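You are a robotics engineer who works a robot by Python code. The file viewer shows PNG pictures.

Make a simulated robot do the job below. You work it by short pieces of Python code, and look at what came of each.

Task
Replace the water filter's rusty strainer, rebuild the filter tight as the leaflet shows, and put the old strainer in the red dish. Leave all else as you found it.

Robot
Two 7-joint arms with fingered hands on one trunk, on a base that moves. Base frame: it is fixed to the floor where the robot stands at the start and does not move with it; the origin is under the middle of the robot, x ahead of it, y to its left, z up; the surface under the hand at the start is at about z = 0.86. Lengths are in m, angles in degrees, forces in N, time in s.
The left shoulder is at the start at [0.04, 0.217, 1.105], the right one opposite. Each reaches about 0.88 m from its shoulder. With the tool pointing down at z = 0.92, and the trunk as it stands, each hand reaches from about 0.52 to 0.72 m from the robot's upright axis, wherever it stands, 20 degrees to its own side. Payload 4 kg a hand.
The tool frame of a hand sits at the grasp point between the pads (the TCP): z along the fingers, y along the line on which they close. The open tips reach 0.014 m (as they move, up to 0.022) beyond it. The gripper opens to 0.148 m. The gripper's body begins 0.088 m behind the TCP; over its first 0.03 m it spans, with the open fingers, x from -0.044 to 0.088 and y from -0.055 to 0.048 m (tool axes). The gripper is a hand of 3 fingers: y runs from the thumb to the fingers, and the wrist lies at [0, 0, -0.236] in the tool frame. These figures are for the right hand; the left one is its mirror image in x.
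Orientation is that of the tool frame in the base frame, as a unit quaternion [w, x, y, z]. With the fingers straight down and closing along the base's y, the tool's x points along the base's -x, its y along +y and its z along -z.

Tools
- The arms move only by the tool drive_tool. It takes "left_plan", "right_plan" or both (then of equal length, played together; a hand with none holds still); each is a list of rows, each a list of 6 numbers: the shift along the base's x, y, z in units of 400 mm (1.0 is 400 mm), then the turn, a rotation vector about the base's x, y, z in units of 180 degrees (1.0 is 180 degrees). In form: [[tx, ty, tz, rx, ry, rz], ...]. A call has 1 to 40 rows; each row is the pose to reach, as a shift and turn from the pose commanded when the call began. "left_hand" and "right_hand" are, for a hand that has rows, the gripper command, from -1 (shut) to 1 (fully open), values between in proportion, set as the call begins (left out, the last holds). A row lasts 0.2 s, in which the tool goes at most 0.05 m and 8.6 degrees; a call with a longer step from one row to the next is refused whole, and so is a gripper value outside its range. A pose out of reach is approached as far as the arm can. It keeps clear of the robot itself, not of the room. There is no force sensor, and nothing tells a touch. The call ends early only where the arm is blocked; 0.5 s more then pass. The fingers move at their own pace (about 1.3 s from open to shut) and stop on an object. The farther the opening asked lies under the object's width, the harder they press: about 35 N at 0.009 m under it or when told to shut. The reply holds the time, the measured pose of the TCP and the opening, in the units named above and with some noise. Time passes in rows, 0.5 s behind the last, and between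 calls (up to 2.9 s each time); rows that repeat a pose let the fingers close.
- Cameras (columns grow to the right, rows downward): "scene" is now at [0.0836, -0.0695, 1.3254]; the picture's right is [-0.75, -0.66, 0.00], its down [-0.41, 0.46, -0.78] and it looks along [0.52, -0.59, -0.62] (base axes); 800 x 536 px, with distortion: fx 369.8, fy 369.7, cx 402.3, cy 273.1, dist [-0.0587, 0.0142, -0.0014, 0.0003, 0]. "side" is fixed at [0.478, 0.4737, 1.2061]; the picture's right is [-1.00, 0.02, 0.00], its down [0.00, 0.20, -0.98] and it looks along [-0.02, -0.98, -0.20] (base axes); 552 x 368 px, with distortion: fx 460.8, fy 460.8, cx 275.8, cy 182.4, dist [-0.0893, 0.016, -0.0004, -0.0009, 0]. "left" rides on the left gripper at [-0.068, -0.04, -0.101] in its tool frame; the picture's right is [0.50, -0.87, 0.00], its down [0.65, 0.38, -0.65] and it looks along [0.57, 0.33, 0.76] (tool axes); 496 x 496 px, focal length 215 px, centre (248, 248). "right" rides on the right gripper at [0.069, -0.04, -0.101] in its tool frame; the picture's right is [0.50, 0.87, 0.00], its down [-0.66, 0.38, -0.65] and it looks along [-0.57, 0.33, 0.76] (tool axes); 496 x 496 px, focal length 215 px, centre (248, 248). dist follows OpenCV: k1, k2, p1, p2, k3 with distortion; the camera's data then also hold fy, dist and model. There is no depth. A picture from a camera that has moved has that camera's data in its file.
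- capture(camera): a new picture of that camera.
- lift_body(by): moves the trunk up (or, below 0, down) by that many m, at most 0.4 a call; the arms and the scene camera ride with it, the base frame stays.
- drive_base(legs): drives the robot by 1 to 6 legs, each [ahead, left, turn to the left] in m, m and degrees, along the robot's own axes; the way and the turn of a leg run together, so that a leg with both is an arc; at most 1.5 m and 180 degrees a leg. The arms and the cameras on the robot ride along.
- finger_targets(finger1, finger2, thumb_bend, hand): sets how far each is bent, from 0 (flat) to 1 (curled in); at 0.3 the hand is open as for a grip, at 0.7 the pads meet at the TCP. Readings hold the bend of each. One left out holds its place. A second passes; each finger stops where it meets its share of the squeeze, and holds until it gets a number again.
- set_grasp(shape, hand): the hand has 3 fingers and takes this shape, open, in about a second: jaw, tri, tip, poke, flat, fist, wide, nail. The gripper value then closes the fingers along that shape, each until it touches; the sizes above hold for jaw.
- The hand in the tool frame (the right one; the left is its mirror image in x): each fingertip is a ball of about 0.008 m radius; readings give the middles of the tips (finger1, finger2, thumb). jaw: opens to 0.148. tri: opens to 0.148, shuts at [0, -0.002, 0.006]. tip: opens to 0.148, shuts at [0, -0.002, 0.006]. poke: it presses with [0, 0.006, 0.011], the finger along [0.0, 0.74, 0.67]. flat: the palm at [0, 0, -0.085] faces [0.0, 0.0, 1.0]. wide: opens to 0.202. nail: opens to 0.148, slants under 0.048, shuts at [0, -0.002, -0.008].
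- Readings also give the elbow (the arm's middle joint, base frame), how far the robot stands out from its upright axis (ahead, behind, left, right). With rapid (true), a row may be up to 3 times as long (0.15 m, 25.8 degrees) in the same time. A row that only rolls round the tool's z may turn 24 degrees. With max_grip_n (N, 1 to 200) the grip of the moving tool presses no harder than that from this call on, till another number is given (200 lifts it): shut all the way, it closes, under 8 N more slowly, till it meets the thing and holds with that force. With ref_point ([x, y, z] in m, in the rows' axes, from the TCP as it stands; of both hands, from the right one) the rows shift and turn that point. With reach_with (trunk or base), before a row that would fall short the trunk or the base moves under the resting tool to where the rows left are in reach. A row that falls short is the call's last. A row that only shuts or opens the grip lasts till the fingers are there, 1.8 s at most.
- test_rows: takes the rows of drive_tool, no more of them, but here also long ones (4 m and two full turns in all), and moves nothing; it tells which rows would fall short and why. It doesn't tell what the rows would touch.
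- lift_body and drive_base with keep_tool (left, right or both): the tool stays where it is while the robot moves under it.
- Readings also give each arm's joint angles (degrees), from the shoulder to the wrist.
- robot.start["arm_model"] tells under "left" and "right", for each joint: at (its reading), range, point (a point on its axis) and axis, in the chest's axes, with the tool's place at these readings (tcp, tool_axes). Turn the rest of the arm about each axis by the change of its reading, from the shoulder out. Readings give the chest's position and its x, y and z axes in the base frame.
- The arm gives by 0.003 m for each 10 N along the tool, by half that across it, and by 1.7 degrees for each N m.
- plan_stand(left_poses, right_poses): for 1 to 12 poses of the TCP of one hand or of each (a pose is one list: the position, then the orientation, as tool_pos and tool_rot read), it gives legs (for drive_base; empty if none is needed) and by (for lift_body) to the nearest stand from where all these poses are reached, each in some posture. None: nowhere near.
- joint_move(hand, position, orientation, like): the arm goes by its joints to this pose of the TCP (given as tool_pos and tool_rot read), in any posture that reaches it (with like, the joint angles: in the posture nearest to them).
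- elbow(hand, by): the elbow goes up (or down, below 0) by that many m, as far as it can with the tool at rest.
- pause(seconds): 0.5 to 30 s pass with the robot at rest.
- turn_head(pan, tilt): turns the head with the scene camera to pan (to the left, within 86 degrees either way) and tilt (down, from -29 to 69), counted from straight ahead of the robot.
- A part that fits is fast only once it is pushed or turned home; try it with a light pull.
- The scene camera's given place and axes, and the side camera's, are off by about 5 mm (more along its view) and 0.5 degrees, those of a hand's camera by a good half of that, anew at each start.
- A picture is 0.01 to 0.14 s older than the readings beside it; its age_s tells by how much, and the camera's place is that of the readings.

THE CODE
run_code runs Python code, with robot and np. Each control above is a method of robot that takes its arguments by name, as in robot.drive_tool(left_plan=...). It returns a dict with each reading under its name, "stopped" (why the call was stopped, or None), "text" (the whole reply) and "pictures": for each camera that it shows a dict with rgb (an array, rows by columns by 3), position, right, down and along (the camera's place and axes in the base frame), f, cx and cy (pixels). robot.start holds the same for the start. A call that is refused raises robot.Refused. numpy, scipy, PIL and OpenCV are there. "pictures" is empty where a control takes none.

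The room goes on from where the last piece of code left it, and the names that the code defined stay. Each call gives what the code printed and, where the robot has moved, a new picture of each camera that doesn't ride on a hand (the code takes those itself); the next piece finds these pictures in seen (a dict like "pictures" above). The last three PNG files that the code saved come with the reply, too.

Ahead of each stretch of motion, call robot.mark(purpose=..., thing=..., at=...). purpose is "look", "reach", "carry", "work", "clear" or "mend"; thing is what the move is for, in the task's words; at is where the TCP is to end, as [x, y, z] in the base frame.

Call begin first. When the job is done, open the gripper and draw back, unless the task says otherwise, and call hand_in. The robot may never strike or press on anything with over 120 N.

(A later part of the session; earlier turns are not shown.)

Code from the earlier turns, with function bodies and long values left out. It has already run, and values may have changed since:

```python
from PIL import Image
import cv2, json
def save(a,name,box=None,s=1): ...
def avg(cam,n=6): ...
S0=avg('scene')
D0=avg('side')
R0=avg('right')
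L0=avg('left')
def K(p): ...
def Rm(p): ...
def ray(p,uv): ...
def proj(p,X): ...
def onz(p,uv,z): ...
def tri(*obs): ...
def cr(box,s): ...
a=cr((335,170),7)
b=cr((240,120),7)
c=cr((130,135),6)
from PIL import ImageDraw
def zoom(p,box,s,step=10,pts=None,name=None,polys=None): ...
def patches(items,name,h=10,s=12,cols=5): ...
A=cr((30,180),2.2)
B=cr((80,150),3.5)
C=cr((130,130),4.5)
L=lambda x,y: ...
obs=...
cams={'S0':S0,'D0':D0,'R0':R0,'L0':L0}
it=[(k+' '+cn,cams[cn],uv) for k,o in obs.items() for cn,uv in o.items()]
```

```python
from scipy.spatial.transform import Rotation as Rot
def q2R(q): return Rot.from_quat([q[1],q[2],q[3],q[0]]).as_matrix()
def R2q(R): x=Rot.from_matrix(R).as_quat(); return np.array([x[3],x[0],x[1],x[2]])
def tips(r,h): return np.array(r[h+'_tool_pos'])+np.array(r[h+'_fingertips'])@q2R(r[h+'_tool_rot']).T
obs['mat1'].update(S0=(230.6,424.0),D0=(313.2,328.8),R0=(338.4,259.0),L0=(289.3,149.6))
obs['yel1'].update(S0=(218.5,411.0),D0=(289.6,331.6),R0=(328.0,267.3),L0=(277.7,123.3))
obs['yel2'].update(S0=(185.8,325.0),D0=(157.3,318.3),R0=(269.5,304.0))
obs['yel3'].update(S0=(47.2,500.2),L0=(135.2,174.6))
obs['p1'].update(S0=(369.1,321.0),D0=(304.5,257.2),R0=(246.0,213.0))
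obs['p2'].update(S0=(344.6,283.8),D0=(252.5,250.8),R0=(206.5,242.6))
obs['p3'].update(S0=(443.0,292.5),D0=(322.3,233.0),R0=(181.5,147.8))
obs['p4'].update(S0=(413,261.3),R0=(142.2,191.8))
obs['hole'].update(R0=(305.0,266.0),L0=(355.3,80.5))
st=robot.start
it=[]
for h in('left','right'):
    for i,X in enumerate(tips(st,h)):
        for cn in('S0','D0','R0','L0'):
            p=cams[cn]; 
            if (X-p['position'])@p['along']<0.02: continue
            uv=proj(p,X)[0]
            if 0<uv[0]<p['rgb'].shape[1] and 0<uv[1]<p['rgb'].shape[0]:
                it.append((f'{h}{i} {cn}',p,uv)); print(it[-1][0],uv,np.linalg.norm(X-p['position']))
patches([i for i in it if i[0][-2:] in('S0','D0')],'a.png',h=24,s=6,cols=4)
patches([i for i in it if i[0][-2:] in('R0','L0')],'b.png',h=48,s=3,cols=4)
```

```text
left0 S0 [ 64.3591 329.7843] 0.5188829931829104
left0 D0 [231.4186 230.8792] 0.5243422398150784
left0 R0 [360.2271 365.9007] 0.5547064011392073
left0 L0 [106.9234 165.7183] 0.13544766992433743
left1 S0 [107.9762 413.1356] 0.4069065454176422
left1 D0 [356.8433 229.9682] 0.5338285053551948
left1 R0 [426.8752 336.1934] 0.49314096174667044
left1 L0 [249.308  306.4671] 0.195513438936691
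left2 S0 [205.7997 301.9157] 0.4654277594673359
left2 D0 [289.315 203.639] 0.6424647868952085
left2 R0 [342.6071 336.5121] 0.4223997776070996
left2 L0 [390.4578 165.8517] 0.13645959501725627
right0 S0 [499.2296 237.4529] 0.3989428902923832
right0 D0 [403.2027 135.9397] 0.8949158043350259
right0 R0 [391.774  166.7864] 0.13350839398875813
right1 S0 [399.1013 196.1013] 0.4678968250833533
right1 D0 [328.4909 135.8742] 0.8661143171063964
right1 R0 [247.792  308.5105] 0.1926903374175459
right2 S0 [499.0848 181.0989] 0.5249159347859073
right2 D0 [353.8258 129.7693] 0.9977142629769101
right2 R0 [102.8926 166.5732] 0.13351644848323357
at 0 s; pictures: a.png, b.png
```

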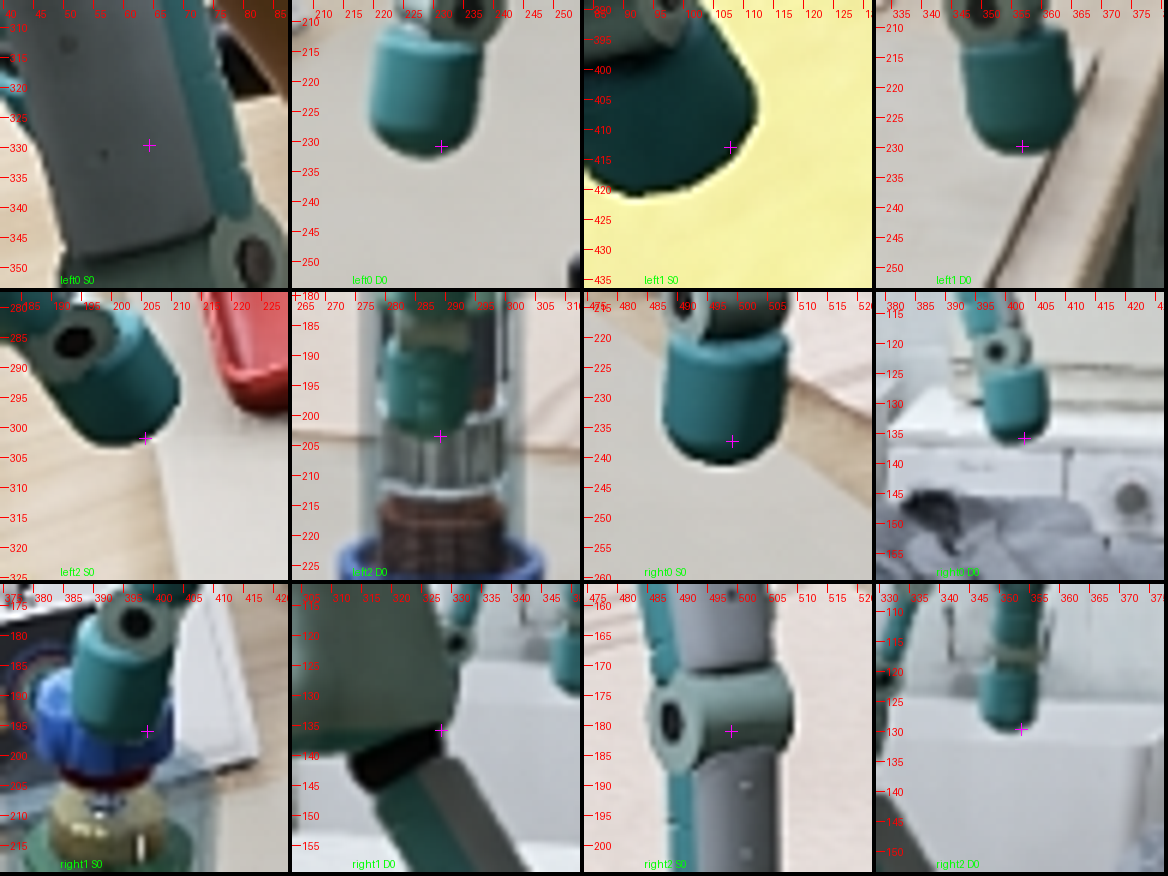

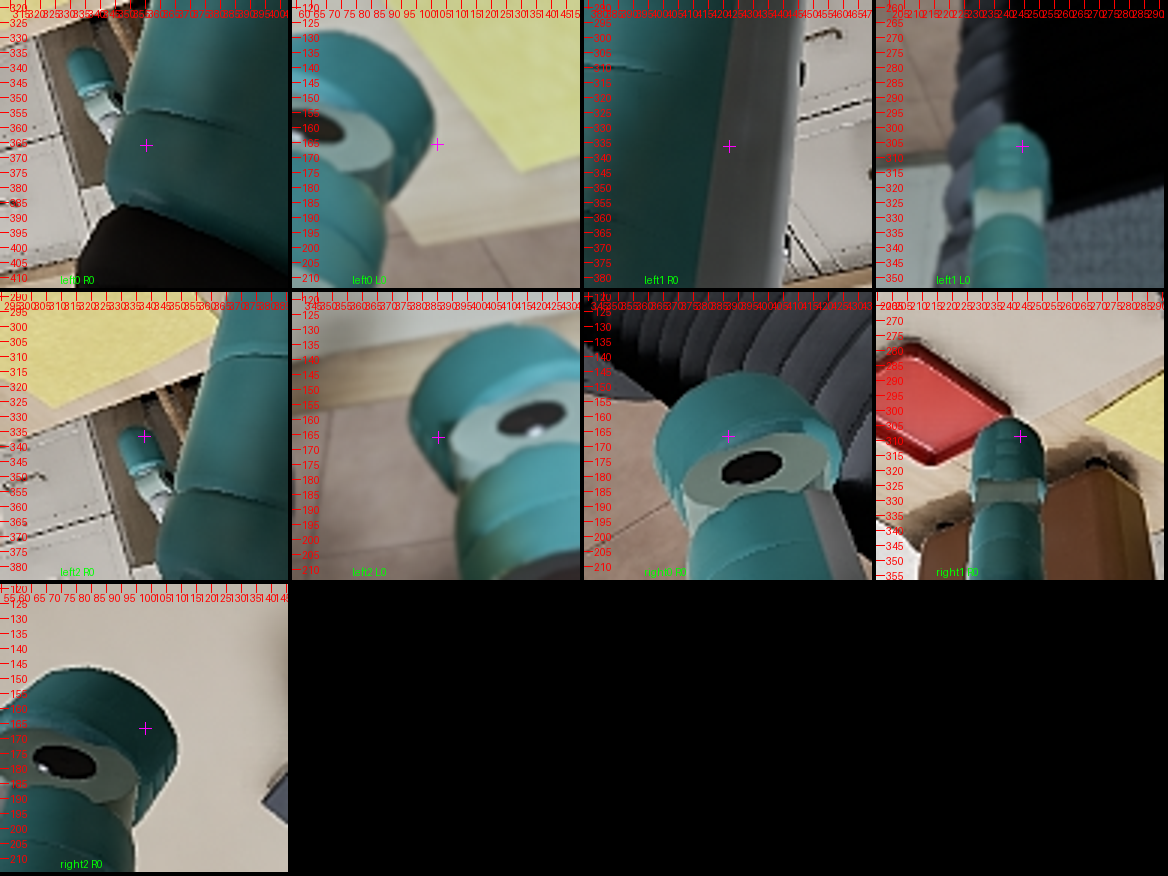

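```python
from scipy.optimize import least_squares
def adj(p,x):
    q=dict(p); R=Rm(p)@Rot.from_rotvec(x[3:6]).as_matrix().T
    q['position']=np.array(p['position'])+x[:3]; q['right'],q['down'],q['along']=R; return q
names=list(obs); cn=['S0','D0','R0','L0']
X0=np.array([tri(*[(cams[c_],uv) for c_,uv in obs[n].items()])[0] for n in names])
tipobs=[('left',0,'D0',(228.5,223.5)),('left',1,'D0',(356.3,222.5)),('left',2,'D0',(287.0,196.5)),('right',0,'D0',(401.7,131.3)),('right',2,'D0',(351.5,125)),
('right',0,'S0',(498,231)),('left',2,'S0',(200.5,293.3)),('right',1,'S0',(394.7,190)),('left',2,'R0',(339.8,338.5)),('right',1,'R0',(243.5,314)),('left',1,'L0',(245.2,311.5))]
nom={'right':np.array([[.071,.041,.006],[-.071,.041,.006],[0,-.082,.006]]),'left':np.array([[-.071,.041,.006],[.071,.041,.006],[0,-.082,.006]])}
def res(x):
    cs={c_:adj(cams[c_],x[6*i:6*i+6]) for i,c_ in enumerate(cn)}; X=x[26:].reshape(-1,3); r=[]
    for n,Xi in zip(names,X):
        for c_,uv in obs[n].items(): r+=list((proj(cs[c_],Xi)[0]-uv)/0.4)
    for h,i,c_,uv in tipobs:
        t=nom[h][i].copy(); t[:2]*=1+x[24]/0.082; t[2]+=x[25]
        W=np.array(st[h+'_tool_pos'])+q2R(st[h+'_tool_rot'])@t
        r+=list((proj(cs[c_],W)[0]-uv)/1.0)
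    for i,(sp,sr) in enumerate([(.004,.5),(.004,.5),(.002,.3),(.002,.3)]):
        r+=list(x[6*i:6*i+3]/sp)+list(np.degrees(x[6*i+3:6*i+6])/sr)
    z=[X[names.index(k)][2] for k in('p1','p2','p3','p4')]
    r+=list((np.array(z)-np.mean(z))/0.0003); r.append((X[names.index('mat1')][2]-X[names.index('mat2')][2])/0.0003)
    r+=[x[24]/0.005,(x[25]+0.004)/0.004]
    return np.array(r)
sol=least_squares(res,np.r_[np.zeros(26),X0.ravel()],x_scale=0.001)
x=sol.x; print(np.sqrt(np.mean(sol.fun**2)))
for i,c_ in enumerate(cn): print(c_,x[6*i:6*i+3]*1000,np.degrees(x[6*i+3:6*i+6]))
print(x[24:26]); PT=dict(zip(names,x[26:].reshape(-1,3)))
for k,v in PT.items(): print(k,v)
ctr=np.mean([PT[k] for k in('p1','p2','p3','p4')],0); print(ctr, np.linalg.norm(PT['p1']-PT['p2']),np.linalg.norm(PT['p1']-PT['p3']))
CS={c_:adj(cams[c_],x[6*i:6*i+6]) for i,c_ in enumerate(cn)}; xBA=x.copy()
print(sol.fun[len(sol.fun)-24-7-22:len(sol.fun)-24-7])
print('knob',tri((CS['S0'],a(402,140)),(CS['R0'],c(205,957))))
```

```text
0.5702650762322513
S0 [-2.7906 -1.5189 -1.2026] [-0.1376  0.1619  0.0531]
D0 [-0.4773 -0.3536 -1.6624] [ 0.0625 -0.1869 -0.2069]
R0 [-1.4155  2.2405  2.1977] [0.1578 0.0295 0.0117]
L0 [-5.3911  0.0865 -2.1096] [0.0751 0.4006 0.0155]
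[ 0.0012 -0.0066]
hole [ 0.4493 -0.185   0.8997]
mat1 [ 0.4134 -0.1087  0.8722]
yel1 [ 0.4462 -0.1078  0.869 ]
yel2 [ 0.6399 -0.1477  0.8698]
yel3 [0.4861 0.086  0.8671]
p1 [ 0.4048 -0.3558  0.8848]
p2 [ 0.5056 -0.3917  0.885 ]
p3 [ 0.3551 -0.4945  0.8851]
p4 [ 0.4566 -0.5297  0.885 ]
mat2 [ 0.2037 -0.6917  0.8722]
[ 0.4306 -0.4429  0.885 ] 0.10702536068146756 0.14728837583719606
[ 0.2287  0.3524 -0.1765 -0.3592  0.1844  0.6155  0.6004 -0.9669  0.6255
 -0.1385 -0.2564  0.1304  0.8671  1.3112  0.0167 -0.4892  0.6192  0.0524
  0.5694  0.5603  0.5427 -0.1237]
knob (array([ 0.4302, -0.4422,  1.0812]), [0.0012, 0.0012])
at 0 s; pictures: none, as the robot has not moved
```

```python
AX=np.array([0.4305,-0.4428])
def circ(c,r,z,n=48):
    t=np.linspace(0,2*np.pi,n+1); return np.c_[c[0]+r*np.cos(t),c[1]+r*np.sin(t),np.full(n+1,z)]
def sil(p,uv,ax=None):
    "closest approach of a pixel's ray to the vertical axis: signed radius and height"
    ax=AX if ax is None else ax
    o,v=ray(p,uv); h=v[:2]; t=(ax-o[:2])@h/(h@h); X=o+t*v
    n=np.array([-h[1],h[0]])/np.linalg.norm(h); return round(float((X[:2]-ax)@n),4),round(float(X[2]),4)
def front(p,uv,r,ax=None):
    ax=AX if ax is None else ax
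    o,v=ray(p,uv); h=v[:2]; d=o[:2]-ax; A_=h@h;B_=2*d@h;C_=d@d-r*r
    t=(-B_-np.sqrt(B_*B_-4*A_*C_))/(2*A_); return round(float((o+t*v)[2]),4)
S,D,R_=CS['S0'],CS['D0'],CS['R0']
for n,l_,r_ in [('knob',(321,170),(486,170)),('red',(350,235),(458,235)),('bowl',(277,290),(538,290)),('nut',(338,300),(474,300)),('green',(308,380),(503,380)),('carbon',(314,480),(502,480)),('pleat',(317,610),(503,610)),('rust',(323,700),(502,700)),('cup',(271,730),(555,730))]:
    print(n,sil(S,a(*l_)),sil(S,a(*r_)))
for n,l_,r_ in [('bowl',(252,500),(450,500)),('green',(272,400),(428,400)),('pleat',(277,610),(427,610)),('rust',(277,710),(423,710)),('cup',(230,780),(470,780))]:
    print(n,sil(D,b(*l_)),sil(D,b(*r_)))
print('S: knob bottom',front(S,a(404,233),.016),'red bottom',front(S,a(404,256),.012),'nut top',front(S,a(406,298),.015),'nut bot',front(S,a(406,345),.015),'green top',front(S,a(406,368),.022),'green bot',front(S,a(408,450),.022),'carbon bot',front(S,a(409,550),.021),'seal2 bot',front(S,a(409,572),.017),'pleat top',front(S,a(409,585),.022),'pleat bot',front(S,a(411,679),.022),'cup top',front(S,a(413,806),.035),'cup bot',front(S,a(415,918),.035))
print('D: pleat bot',front(D,b(350,660),.022),'strainer top',front(D,b(350,688),.021),'cup top',front(D,b(350,768),.035),'cup bot',front(D,b(370,887),.035),'bowltop',sil(D,b(420,285)),'knob',sil(D,b(410,207)),sil(D,b(410,258)))
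NS=PT['hole'][:2]
print('new',sil(D,B(672,490),NS),sil(D,B(773,490),NS),front(D,B(721,505),.021,NS),front(D,B(721,560),.021,NS), sil(S,(256.3,363),NS),sil(S,(265.6,361),NS))
```

```text
knob (0.0172, 1.0731) (-0.0182, 1.0728)
red (0.0114, 1.0574) (-0.0122, 1.0571)
bowl (0.0279, 1.0447) (-0.03, 1.0442)
nut (0.0145, 1.0414) (-0.0158, 1.0411)
green (0.0218, 1.0213) (-0.0225, 1.0207)
carbon (0.0213, 0.9943) (-0.0226, 0.9937)
pleat (0.0219, 0.9569) (-0.0233, 0.9563)
rust (0.0213, 0.9293) (-0.0233, 0.9287)
cup (0.0346, 0.9212) (-0.0368, 0.9201)
bowl (0.028, 0.9943) (-0.0298, 0.9945)
green (0.0221, 1.0239) (-0.0231, 1.0241)
pleat (0.0207, 0.961) (-0.0233, 0.9613)
rust (0.0208, 0.9304) (-0.0224, 0.9307)
cup (0.0348, 0.9089) (-0.0365, 0.9094)
S: knob bottom 1.0659 red bottom 1.0584 nut top 1.0498 nut bot 1.0382 green top 1.0365 green bot 1.0155 carbon bot 0.988 seal2 bot 0.979 pleat top 0.9789 pleat bot 0.9516 cup top 0.9232 cup bot 0.8867
D: pleat bot 0.952 strainer top 0.9433 cup top 0.9236 cup bot 0.8875 bowltop (-0.0206, 1.0577) knob (-0.0176, 1.0803) (-0.0176, 1.0655)
new (0.0212, 0.8974) (-0.0233, 0.8977) 0.9 0.8741 (0.0062, 0.9018) (-0.0063, 0.8983)
at 0 s; pictures: none, as the robot has not moved
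```

```python
AM=robot.start['arm_model']
def fk(h,q,r=None):
    m=AM[h]; R=np.eye(3); t=np.zeros(3); pts=[]
    for a0,qi,p_,ax in zip(m['at'],q,m['point'],m['axis']):
        p_=np.array(p_); ax=np.array(ax)/np.linalg.norm(ax); pts.append(R@p_+t)
        Ri=Rot.from_rotvec(ax*np.radians(qi-a0)).as_matrix(); t=R@(p_-Ri@p_)+t; R=R@Ri
    P_=R@np.array(m['tcp'])+t; Rt=R@np.array(m['tool_axes']).T
    if r is not None:
        Cx=np.array(r['chest axes']).T; c0=np.array(r['chest position'])
        return Cx@P_+c0,Cx@Rt,[Cx@p_+c0 for p_ in pts]
    return P_,Rt,pts
print(fk('right',st['right_joint angles'],st)[:2])
RD=np.diag([-1.,1,-1])
def Rz(d): return Rot.from_euler('z',d,degrees=True).as_matrix()
def row(p0,R0,p,R): return list((np.array(p)-p0)/0.4)+list(Rot.from_matrix(R@R0.T).as_rotvec()/np.pi)
p0=np.array(st['right_tool_pos']); R0r=q2R(st['right_tool_rot'])
def test(poses,h='right'):
    try:
        return robot.test_rows(**{h+'_plan':[row(p0,R0r,p,R) for p,R in poses]})['text']
    except Exception as e: return str(e)
print(test([([.43,-.443,1.12],RD),([.43,-.443,1.085],RD),([.43,-.443,1.23],RD),([.43,-.443,0.99],RD)]))
print(test([([.43,-.443,1.085],Rz(y)@RD) for y in (0,-40,-70,-90,-110)]))
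print(test([([.43,-.443,1.085],Rz(y)@RD) for y in (0,60,120,170,200,230,260)]))
for xy in [(.30,-.55),(.33,-.62),(.42,-.62),(.50,-.60),(.55,-.50),(.58,-.40),(.52,-.28),(.42,-.27),(.45,-.185),(.65,-.28)]:
    print(xy,test([([*xy,1.05],RD),([*xy,.89],RD)])[:300])
print('dish',[onz(S,A(*u),.89) for u in [(403,178),(541,143),(571,203),(420,250)]])
print('mat',[onz(S,A(*u),.872) for u in [(377,186),(922,36)]])
print('leaflet',tri((S,A(500,139)),(R_,C(222,792))),tri((S,A(855,47)),(D,B(455,212))),tri((S,(213,104)),(D,(41,128))),tri((S,(390.5,83)),(D,(159,114))))
```

```text
(array([ 0.2891, -0.4188,  1.1244]), array([[-1.    ,  0.0011,  0.0024],
       [ 0.0011,  1.    , -0.0001],
       [-0.0024, -0.0001, -1.    ]]))
every row is in reach
right fingertips at the last pose, as now bent (base frame): [[0.358, -0.402, 0.984], [0.5, -0.402, 0.985], [0.429, -0.525, 0.984]]
every row is in reach
right fingertips at the last pose, as now bent (base frame): [[0.491, -0.39, 1.079], [0.443, -0.524, 1.08], [0.352, -0.415, 1.079]]
right hand would fall short: row 5, 6 (row 5: joint 1, 6, 7 at its end (1 is at the shoulder); short by 0.001 m and 32.0 degrees; another posture of the arm reaches the last pose; with reach_with the robot looks for a place from which the rows are in reach)
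right fingertips at the last pose, as now bent (base frame): [[0.481, -0.38, 1.079], [0.457, -0.52, 1.08], [0.348, -0.429, 1.079]]
(0.3, -0.55) every row is in reach
right fingertips at the last pose, as now bent (base frame): [[0.228, -0.509, 0.884], [0.37, -0.509, 0.885], [0.299, -0.632, 0.884]]
(0.33, -0.62) every row is in reach
right fingertips at the last pose, as now bent (base frame): [[0.258, -0.579, 0.884], [0.4, -0.579, 0.885], [0.329, -0.702, 0.884]]
(0.42, -0.62) every row is in reach
right fingertips at the last pose, as now bent (base frame): [[0.348, -0.579, 0.884], [0.49, -0.579, 0.885], [0.419, -0.702, 0.884]]
(0.5, -0.6) every row is in reach
right fingertips at the last pose, as now bent (base frame): [[0.428, -0.559, 0.884], [0.57, -0.559, 0.885], [0.499, -0.682, 0.884]]
(0.55, -0.5) every row is in reach
right fingertips at the last pose, as now bent (base frame): [[0.478, -0.459, 0.884], [0.62, -0.459, 0.885], [0.549, -0.582, 0.884]]
(0.58, -0.4) every row is in reach
right fingertips at the last pose, as now bent (base frame): [[0.508, -0.359, 0.884], [0.65, -0.359, 0.885], [0.579, -0.482, 0.884]]
(0.52, -0.28) every row is in reach
right fingertips at the last pose, as now bent (base frame): [[0.448, -0.239, 0.884], [0.59, -0.239, 0.885], [0.519, -0.362, 0.884]]
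(0.42, -0.27) every row is in reach
right fingertips at the last pose, as now bent (base frame): [[0.348, -0.229, 0.884], [0.49, -0.229, 0.885], [0.419, -0.352, 0.884]]
(0.45, -0.185) every row is in reach
right fingertips at the last pose, as now bent (base frame): [[0.378, -0.144, 0.884], [0.52, -0.144, 0.885], [0.449, -0.267, 0.884]]
(0.65, -0.28) right hand would fall short: row 1, 2 (row 1: joint 1, 2 at its end (1 is at the shoulder); short by 0.059 m and 0.0 degrees; another posture of the arm reaches the last pose; with reach_with the robot looks for a place from which the rows are in reach)
right fingertips at the last pose, as now bent
dish [array([ 0.7523, -0.2592,  0.89  ]), array([ 0.7066, -0.3762,  0.89  ]), array([ 0.6066, -0.3411,  0.89  ]), array([ 0.6467, -0.2217,  0.89  ])]
mat [array([ 0.7866, -0.2443,  0.872 ]), array([ 0.5881, -0.833 ,  0.872 ])]
leaflet (array([ 0.7729, -0.3665,  0.8695]), [0.0004, 0.0004]) (array([ 0.6348, -0.7611,  0.8684]), [0.0001, 0.0001]) (array([ 0.9147, -0.415 ,  1.1303]), [0.0007, 0.0007]) (array([ 0.7709, -0.805 ,  1.131 ]), [0.0001, 0.0001])
at 0 s; pictures: scene, side
```

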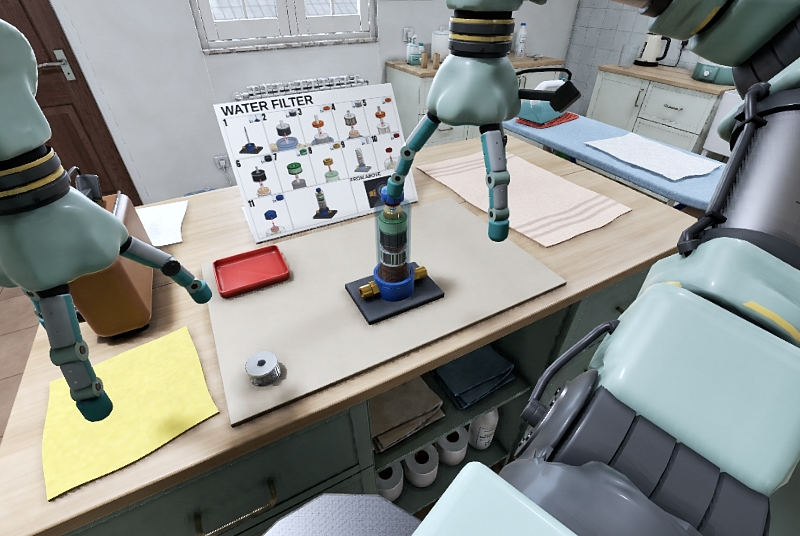

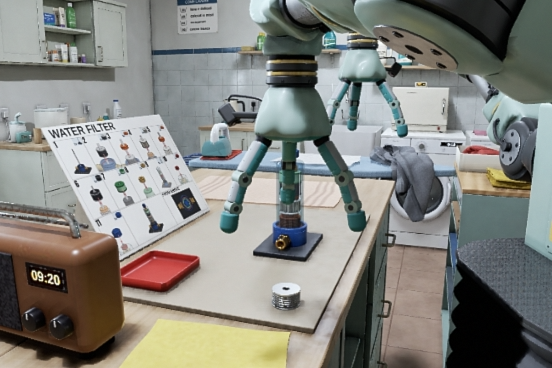

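```python
from scipy.spatial.transform import Slerp
cmd={'right':(np.array(st['right_tool_pos']),RD.copy()),'left':(np.array(st['left_tool_pos']),RD.copy())}
LOG=[]; last=st
def ang(R): return np.degrees(np.linalg.norm(Rot.from_matrix(R).as_rotvec()))
def mkpath(h,wps,step=0.04,rot=8.0,ease=True,blend=0.0):
    "wps: (p,R) or (p,R,step). Polyline with per-leg speed, rounded corners, eased ends."
    P=[cmd[h][0]];Rs=[cmd[h][1]];T=[0.]
    for w in wps:
        p,R=np.array(w[0],float),(Rs[-1] if w[1] is None else w[1]); s=w[2] if len(w)>2 else step
        dt=max(np.linalg.norm(p-P[-1])/s,ang(R@Rs[-1].T)/rot,1e-3); P.append(p);Rs.append(R);T.append(T[-1]+dt)
    T=np.array(T);P=np.array(P);sl=Slerp(T,Rot.from_matrix(np.array(Rs)))
    e=min(1.5,T[-1]) if ease else 0
    n=max(1,int(np.ceil(T[-1]+e-1e-6))); u=np.arange(1,n+1)/n*(T[-1]+e)
    if e>0: t=np.where(u<e,u*u/(2*e),np.where(u>T[-1],T[-1]-(T[-1]+e-u)**2/(2*e),u-e/2))
    else: t=u
    t=np.clip(t,0,T[-1]); out=[]
    f=lambda x:np.array([np.interp(x,T,P[:,k]) for k in range(3)])
    for ti in t:
        w=min(blend,ti,T[-1]-ti)
        p=np.mean([f(x) for x in np.linspace(ti-w,ti+w,9)],0) if w>0 else f(ti)
        out.append((p,sl(ti).as_matrix()))
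    return out
def gv(gap): return float(np.clip(gap/0.148*2-1,-1,1))
def show(r,h='right'):
    R=q2R(r[h+'_tool_rot']); p=np.array(r[h+'_tool_pos'])
    print(f"t={r['t']} stop={r['stopped']} p={p} err_mm={(p-cmd[h][0])*1000} rerr={np.degrees(Rot.from_matrix(R@cmd[h][1].T).as_rotvec()).round(2)} gap={r[h+'_finger_gap']} bend={r[h+'_bend']}\n  tips={r[h+'_fingertips']} q={r[h+'_joint angles']} chest={r['chest position']}")
def play(poses,h='right',grip=None,other=None,quiet=False,**kw):
    global last
    args={h+'_plan':[row(*cmd[h],p,R) for p,R in poses]}
    if grip is not None: args[h+'_hand']=grip
    if other:
        oh,op=other; op=list(op); poses=list(poses)
        while len(op)<len(poses): op.append(op[-1])
        while len(poses)<len(op): poses.append(poses[-1])
        args[h+'_plan']=[row(*cmd[h],p,R) for p,R in poses]; args[oh+'_plan']=[row(*cmd[oh],p,R) for p,R in op]
    r=robot.drive_tool(**args,**kw); last=r
    cmd[h]=(np.array(poses[-1][0]),poses[-1][1])
    if other: cmd[oh]=(np.array(op[-1][0]),op[-1][1])
    LOG.append({k:v for k,v in r.items() if k!='pictures'})
    if not quiet or r['stopped']: show(r,h)
    if r['stopped'] or 'short' in r['text']: print(r['text'])
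    return r
def go(wps,h='right',grip=None,step=0.04,rot=8.0,blend=0.0,**kw): return play(mkpath(h,wps,step,rot,blend=blend),h,grip,**kw)
def grip(g,n=None,h='right',**kw):
    if n is not None: kw['max_grip_n']=n
    return play([cmd[h]],h,g,**kw)
SH={}
def shot(name,cam='right',n=3):
    p=avg(cam,n); p['r']={k:v for k,v in last.items() if k!='pictures'}; p['cmd']=cmd['right']; p['cam']=cam; SH[name]=p; return p
R0['r']=st; R0['cmd']=cmd['right']; R0['cam']='right'; SH['R0']=R0
robot.mark(purpose='reach',thing='blue knob of the water filter',at=[0.4305,-0.4428,1.083])
r=go([([*AX,1.125],Rz(-100)@RD)],grip=gv(0.075))
print(r['text'])
p=shot('k1'); save(p['rgb'],'a.png',s=2)
```

```text
t=4.3 stop=None p=[ 0.4288 -0.4429  1.1255] err_mm=[-1.7 -0.1  0.5] rerr=[ 0.    0.   -0.14] gap=0.0743 bend=[0.5, 0.5, 0.5]
  tips=[[0.0389, 0.0223, 0.0065], [-0.0384, 0.0223, 0.0058], [0.0006, -0.0442, 0.0063]] q=[-20.7, 129.8, 28.8, 86.2, -92.0, 115.6, 166.5] chest=[0.006, -0.0021, 1.104]
t: 4.3
left_tool_pos: [0.4479, -0.0659, 1.0521]
left_tool_rot: [-0.002, -0.002, 1.0, 0.002]
left_finger_gap: 0.1478
left_shape: jaw
left_bend: [0.3, 0.3, 0.3]
left_fingertips: [[-0.071, 0.0418, 0.0057], [0.0715, 0.0411, 0.0063], [0.0007, -0.0816, 0.006]]
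left_joint angles: [116.6, 2.8, -92.6, 82.8, -100.4, 112.4, -46.8]
left_elbow: [0.3676, 0.2064, 1.2694]
right_tool_pos: [0.4288, -0.4429, 1.1255]
right_tool_rot: [0.0, 0.767, 0.642, 0.0]
right_finger_gap: 0.0743
right_shape: jaw
right_bend: [0.5, 0.5, 0.5]
right_fingertips: [[0.0389, 0.0223, 0.0065], [-0.0384, 0.0223, 0.0058], [0.0006, -0.0442, 0.0063]]
right_joint angles: [-20.7, 129.8, 28.8, 86.2, -92.0, 115.6, 166.5]
right_elbow: [0.1515, -0.4895, 1.3264]
right joints allow a turn about the tool's z of: [0.0, -330.0]
trunk travel left (down, up): [-0.275, 0.231]
robot x, y, heading: [0.0, -0.0037, 0.2]
stands out: [0.543, 0.276, 0.277, 0.566]
chest position: [0.006, -0.0021, 1.104]
chest axes: [[1.0, 0.0, -0.004], [0.0, 1.0, 0.002], [0.004, -0.002, 1.0]]
head pan, tilt: [-48.4, 38.1]
at 4 s; pictures: scene, side, a.png
```

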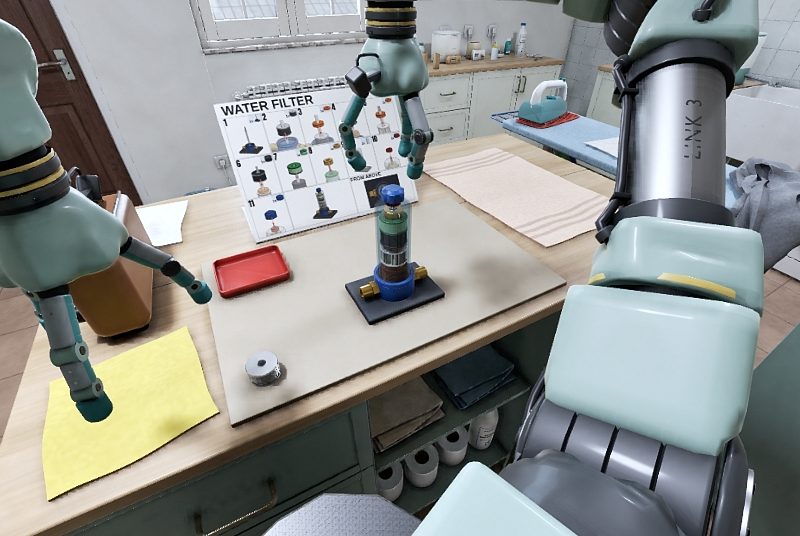

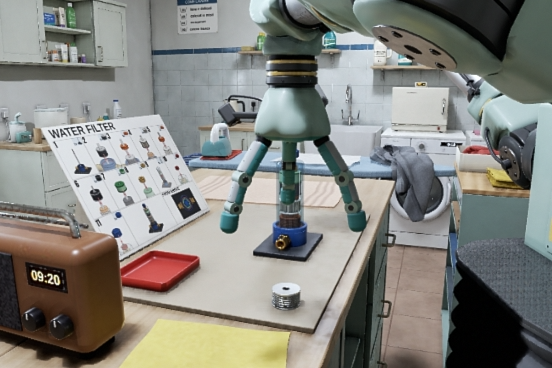

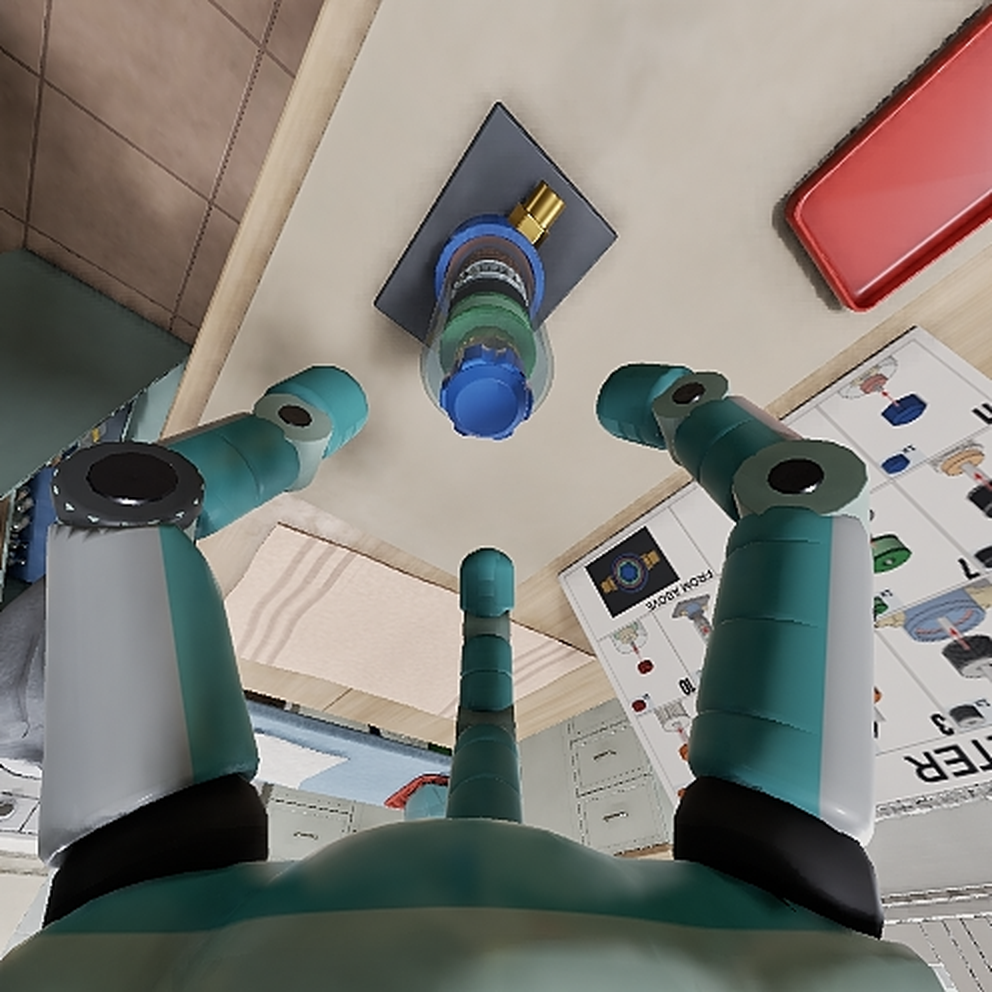

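```python
p=SH['k1']
R=q2R(p['r']['right_tool_rot']); print(R.T@(p['position']-p['r']['right_tool_pos']), (Rm(p)@R))
R=q2R(st['right_tool_rot']); print(R.T@(R0['position']-st['right_tool_pos']), (Rm(R0)@R))
zoom(p,(175,40,320,230),6,name='a.png',pts=proj(p,[PT[k] for k in('p1','p2','p3','p4')]+[[*AX,1.081]]))
S1=avg('scene'); print(S1['position'],S1['along'])
zoom(S1,(330,110,450,240),8,name='b.png',pts=proj(adj(S1,xBA[:6]),tips(last,'right')))
zoom(R0,(140,260,200,310),14,name='c.png')
```

```text
[ 0.0677 -0.0397 -0.1005] [[ 0.5012  0.8653  0.0007]
 [-0.6547  0.3798 -0.6535]
 [-0.5658  0.3271  0.7569]]
[ 0.0691 -0.0396 -0.0997] [[ 0.5005  0.8658 -0.0009]
 [-0.655   0.378  -0.6543]
 [-0.5661  0.328   0.7563]]
[ 0.0844 -0.0693  1.3254] [ 0.5192 -0.5873 -0.6209]
at 4 s; pictures: a.png, b.png, c.png
```

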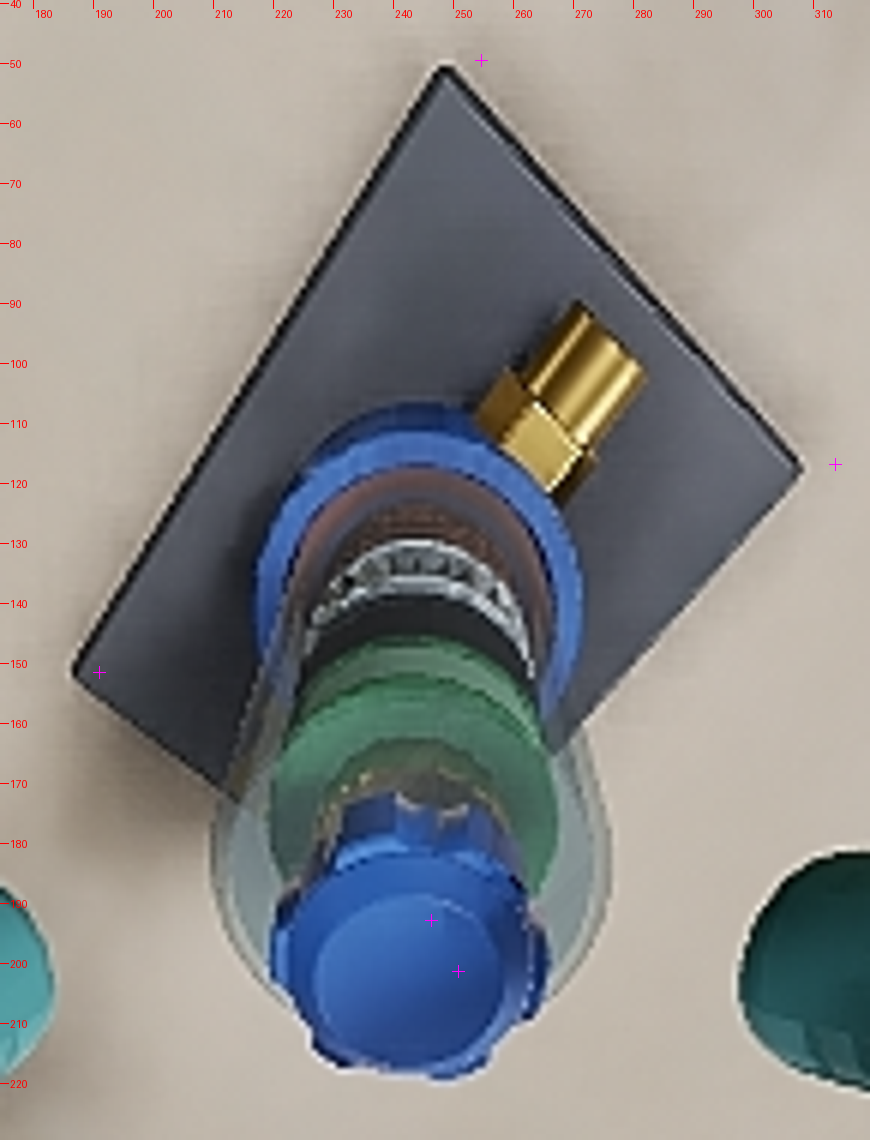

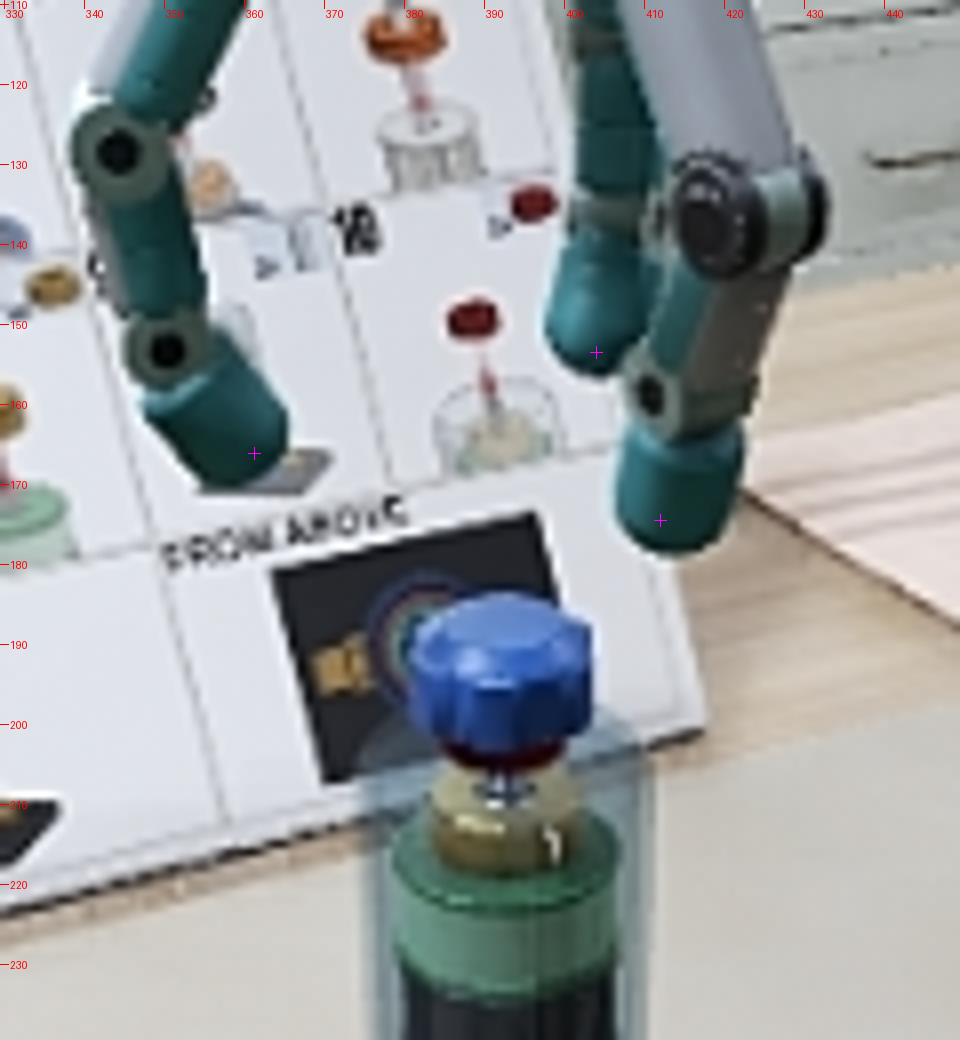

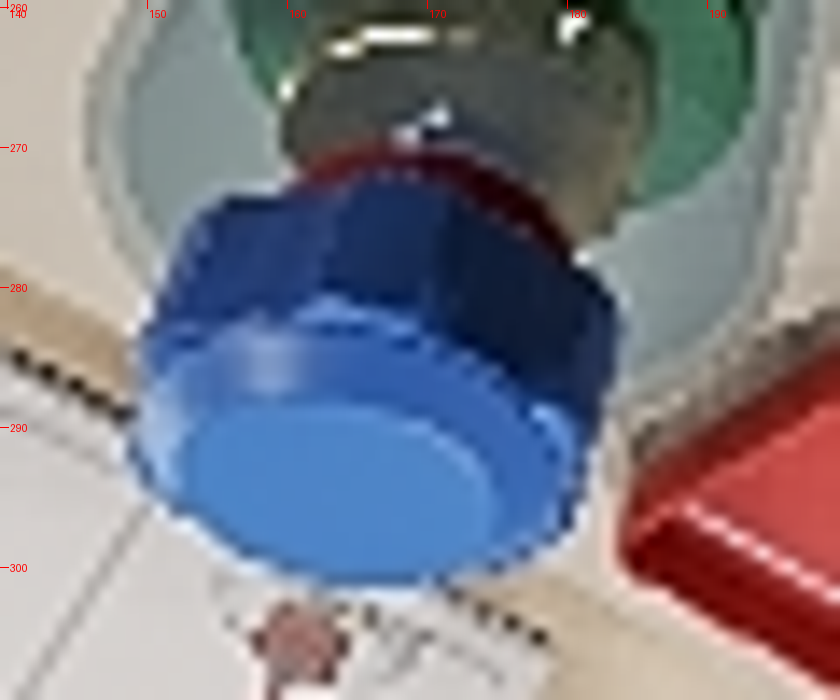

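```python
ps=[robot.capture(camera='right') for i in range(8)]
print(ps[0]['text']); print(np.array([q['pictures']['right']['position'] for q in ps]))
def avg(cam,n=6):
    ps=[robot.capture(camera=cam)['pictures'][cam] for i in range(n)]
    p=dict(ps[-1]); p['rgb']=np.mean([q['rgb'].astype(float) for q in ps],0).round().astype(np.uint8)
    for k in('position','right','down','along'): p[k]=np.mean([q[k] for q in ps],0)
    return p
p=shot('k1',n=8)
obs['p1']['k1']=(248.5,51.8); obs['p2']['k1']=(308.0,117.8); obs['p3']['k1']=(187.3,151.5)
obs['knob']={'k1':(242.7,202.8),'R0':(163.7,294.3),'S0':(392.4,187.8)}
cams['k1']=p
def tooladj(p,m,e):
    "m: mount error in the camera's own axes; e: pose noise of this shot"
    R=Rm(p); q=dict(p); R2=Rot.from_rotvec(m[3:]).as_matrix()@R@Rot.from_rotvec(e[3:]).as_matrix()
    q['position']=np.array(p['position'])+R.T@m[:3]+e[:3]; q['right'],q['down'],q['along']=R2; return q
# extra far points seen by both hand views and the scene camera
obs['leaf1']={'S0':A(500,139),'R0':C(222,792),'k1':L(916,326)}
obs['leaf2']={'S0':A(855,47),'D0':B(455,212),'k1':L(557,574)}
patches([(k+c_,cams[c_],uv) for k in('leaf1','leaf2','knob') for c_,uv in obs[k].items()],'a.png')
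```

```text
taken
[[ 0.4016 -0.3693  1.226 ]
 [ 0.4016 -0.3693  1.226 ]
 [ 0.4016 -0.3693  1.226 ]
 [ 0.4016 -0.3693  1.226 ]
 [ 0.4016 -0.3693  1.226 ]
 [ 0.4016 -0.3693  1.226 ]
 [ 0.4016 -0.3693  1.226 ]
 [ 0.4016 -0.3693  1.226 ]]
at 4 s; pictures: a.png
```

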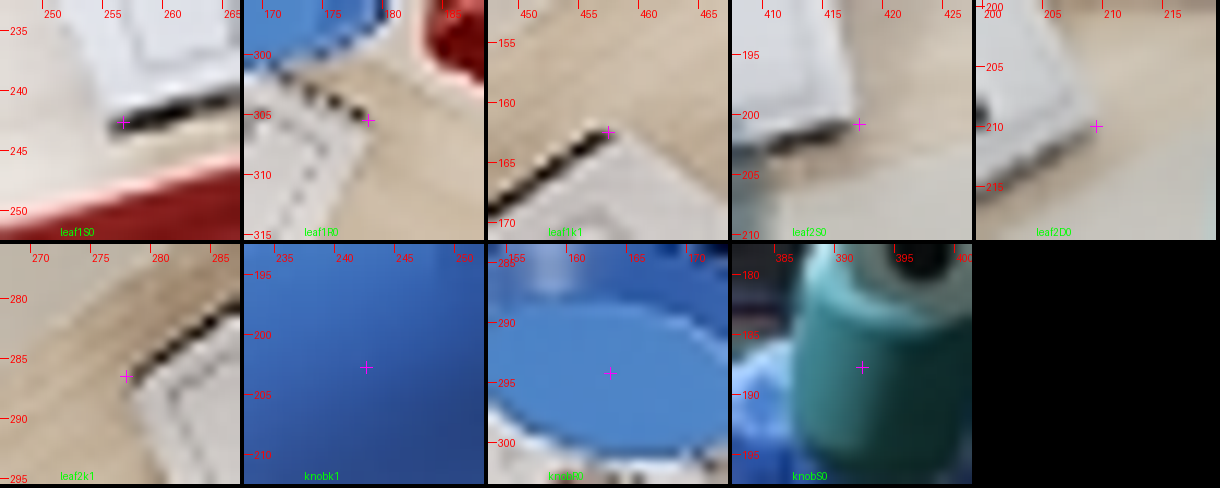

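```python
obs['leaf1']={'S0':(256.0,242.3),'R0':(179.2,306.0),'k1':(457.8,163.0)}
obs['leaf2']={'S0':(418.0,200.3),'D0':(209.5,209.8),'k1':(278.3,287.0)}
MP=np.array([0.0693,-0.04,-0.1005]); al=np.array([-0.5660,0.3268,0.7568]); ri=np.array([0.5,0.866,0]); al/=np.linalg.norm(al); ri/=np.linalg.norm(ri)
MR=np.array([ri,np.cross(al,ri),al])
def toolof(p):
    R=Rm(p).T@MR; return np.array(p['position'])-R@MP,R
for k in('R0','k1'):
    t,R=toolof(cams[k]); print(k,t,np.degrees(Rot.from_matrix(R@cams[k]['cmd'][1].T).as_rotvec()),cams[k]['cmd'][0])
def BA(handshots,verbose=True):
    names=list(obs); fixed=['S0','D0','L0']; nh=len(handshots)
    def cs_(x):
        cs={c_:adj(cams[c_],x[6*i:6*i+6]) for i,c_ in enumerate(fixed)}
        for i,c_ in enumerate(handshots): cs[c_]=tooladj(cams[c_],x[18:24],x[26+6*i:32+6*i])
        return cs
    o=26+6*nh
    X0=np.array([tri(*[(cams[c_],uv) for c_,uv in obs[n].items()])[0] for n in names])
    def res(x,det=False):
        cs=cs_(x); X=x[o:].reshape(-1,3); r=[]
        for n,Xi in zip(names,X):
            for c_,uv in obs[n].items():
                e=proj(cs[c_],Xi)[0]-uv; r+=list(e/0.4)
                if det and np.abs(e).max()>0.8: print(' big',n,c_,e)
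        for h,i,c_,uv in tipobs:
            t=nom[h][i].copy(); t[:2]*=1+x[24]/0.082; t[2]+=x[25]
            W=np.array(st[h+'_tool_pos'])+q2R(st[h+'_tool_rot'])@t
            r+=list((proj(cs[c_],W)[0]-uv)/1.0)
        for i,(sp,sr) in enumerate([(.004,.5),(.004,.5),(.003,.3),(.003,.3)]):
            r+=list(x[6*i:6*i+3]/sp)+list(np.degrees(x[6*i+3:6*i+6])/sr)
        for i in range(nh): r+=list(x[26+6*i:29+6*i]/0.0003)+list(np.degrees(x[29+6*i:32+6*i])/0.05)
        z=[X[names.index(k)][2] for k in('p1','p2','p3','p4')]
        r+=list((np.array(z)-np.mean(z))/0.0003); r.append((X[names.index('mat1')][2]-X[names.index('mat2')][2])/0.0003)
        r+=[x[24]/0.005,(x[25]+0.004)/0.004]
        return np.array(r)
    sol=least_squares(res,np.r_[np.zeros(o),X0.ravel()],x_scale=0.001); x=sol.x; res(x,True)
    PT=dict(zip(names,x[o:].reshape(-1,3)))
    if verbose:
        print('rms',np.sqrt(np.mean(sol.fun**2)))
        for i,c_ in enumerate(fixed+['mount']): print(c_,x[6*i:6*i+3]*1000,np.degrees(x[6*i+3:6*i+6]))
        print(x[24:26]); 
        for i,c_ in enumerate(handshots): print(c_,x[26+6*i:29+6*i]*1000,np.degrees(x[29+6*i:32+6*i]))
        for k,v in PT.items(): print(k,v)
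        print('plate ctr',np.mean([PT[k] for k in('p1','p2','p3','p4')],0))
    return x,PT,cs_(x)
xBA,PT,CS=BA(['R0','k1'])
```

```text
R0 [ 0.2939 -0.4203  1.1218] [ 0.0695  0.0968 -0.0851] [ 0.2937 -0.4208  1.1226]
k1 [ 0.4288 -0.4445  1.1255] [-0.0086  0.0403 -0.0578] [ 0.4305 -0.4428  1.125 ]
rms 0.519494974294072
S0 [-2.0031 -0.5517 -0.0313] [-0.1142  0.3594 -0.1111]
D0 [ 1.1245 -0.8733 -1.9558] [ 0.0878 -0.055  -0.3584]
L0 [-6.9303  0.2611 -2.5924] [ 0.0513  0.246  -0.0572]
mount [ 3.954  -0.0926 -3.3222] [ 0.0834 -0.0145 -0.2675]
[ 0.0011 -0.0062]
R0 [ 0.0643 -0.041   0.0193] [0.005  0.0012 0.0099]
k1 [0.081  0.0908 0.005 ] [ 0.0001  0.0108 -0.0045]
hole [ 0.4484 -0.1848  0.8994]
mat1 [ 0.4127 -0.1085  0.872 ]
yel1 [ 0.4455 -0.1077  0.8687]
yel2 [ 0.6391 -0.1482  0.8691]
yel3 [0.4856 0.0859 0.867 ]
p1 [ 0.4033 -0.3563  0.8841]
p2 [ 0.5041 -0.3923  0.8843]
p3 [ 0.3532 -0.4944  0.8844]
p4 [ 0.4549 -0.5304  0.8842]
mat2 [ 0.2013 -0.6918  0.872 ]
knob [ 0.4284 -0.4429  1.0828]
leaf1 [ 0.7745 -0.3668  0.8688]
leaf2 [ 0.6321 -0.7605  0.8686]
plate ctr [ 0.4289 -0.4434  0.8843]
at 4 s; pictures: none, as the robot has not moved
```

```python
def hc(p): return tooladj(p,xBA[18:24],np.zeros(6))
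def circum(t):
    t=np.array(t); A_=2*(t[1:,:2]-t[0,:2]); b_=(t[1:,:2]**2).sum(1)-(t[0,:2]**2).sum(); c_=np.linalg.solve(A_,b_); return c_,np.linalg.norm(t[0,:2]-c_)-0.008
def held(r=None):
    r=r or last; c_,rad=circum(r['right_fingertips']); W=np.array(r['right_tool_pos'])+q2R(r['right_tool_rot'])@np.r_[c_,0]
    print('  held centre (tool mm)',c_*1000,'radius',round(rad,4),'world',W); return c_
AX=np.array([0.4287,-0.4434])
r=go([([0.4300,-0.4428,1.077],None)],grip=gv(0.056),step=0.025)
p=shot('k2'); print(toolof(p)[0])
r=grip(-1); held()
p2=shot('k3'); print(toolof(p2)[0])
save(np.hstack([p['rgb'],p2['rgb']]),'a.png',s=1.5)
S1=avg('scene'); zoom(S1,(330,130,460,330),5,name='b.png')
```

```text
t=5.7 stop=None p=[ 0.4297 -0.4423  1.0777] err_mm=[-0.3  0.5  0.7] rerr=[-0.16  0.01 -0.14] gap=0.0551 bend=[0.55, 0.55, 0.55]
  tips=[[0.0316, 0.0177, 0.0063], [-0.031, 0.0187, 0.0058], [-0.001, -0.0363, 0.0062]] q=[-29.3, 120.9, 41.7, 92.8, -103.2, 118.6, 172.6] chest=[0.0061, -0.0023, 1.1039]
[ 0.4289 -0.4428  1.0779]
t=7.3 stop=None p=[ 0.4299 -0.4424  1.077 ] err_mm=[-0.1  0.4  0. ] rerr=[-0.07  0.09 -0.14] gap=0.0294 bend=[0.63, 0.62, 0.62]
  tips=[[0.0179, 0.0098, 0.0048], [-0.0206, 0.012, 0.0068], [-0.0003, -0.0215, 0.0049]] q=[-29.4, 120.9, 41.7, 92.8, -103.2, 118.5, 172.6] chest=[0.0064, -0.0024, 1.1038]
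  held centre (tool mm) [-1.95    0.4008] radius 0.014 world [ 0.43   -0.4444  1.077 ]
[ 0.4298 -0.4435  1.0767]
at 7 s; pictures: scene, side, a.png, b.png
```

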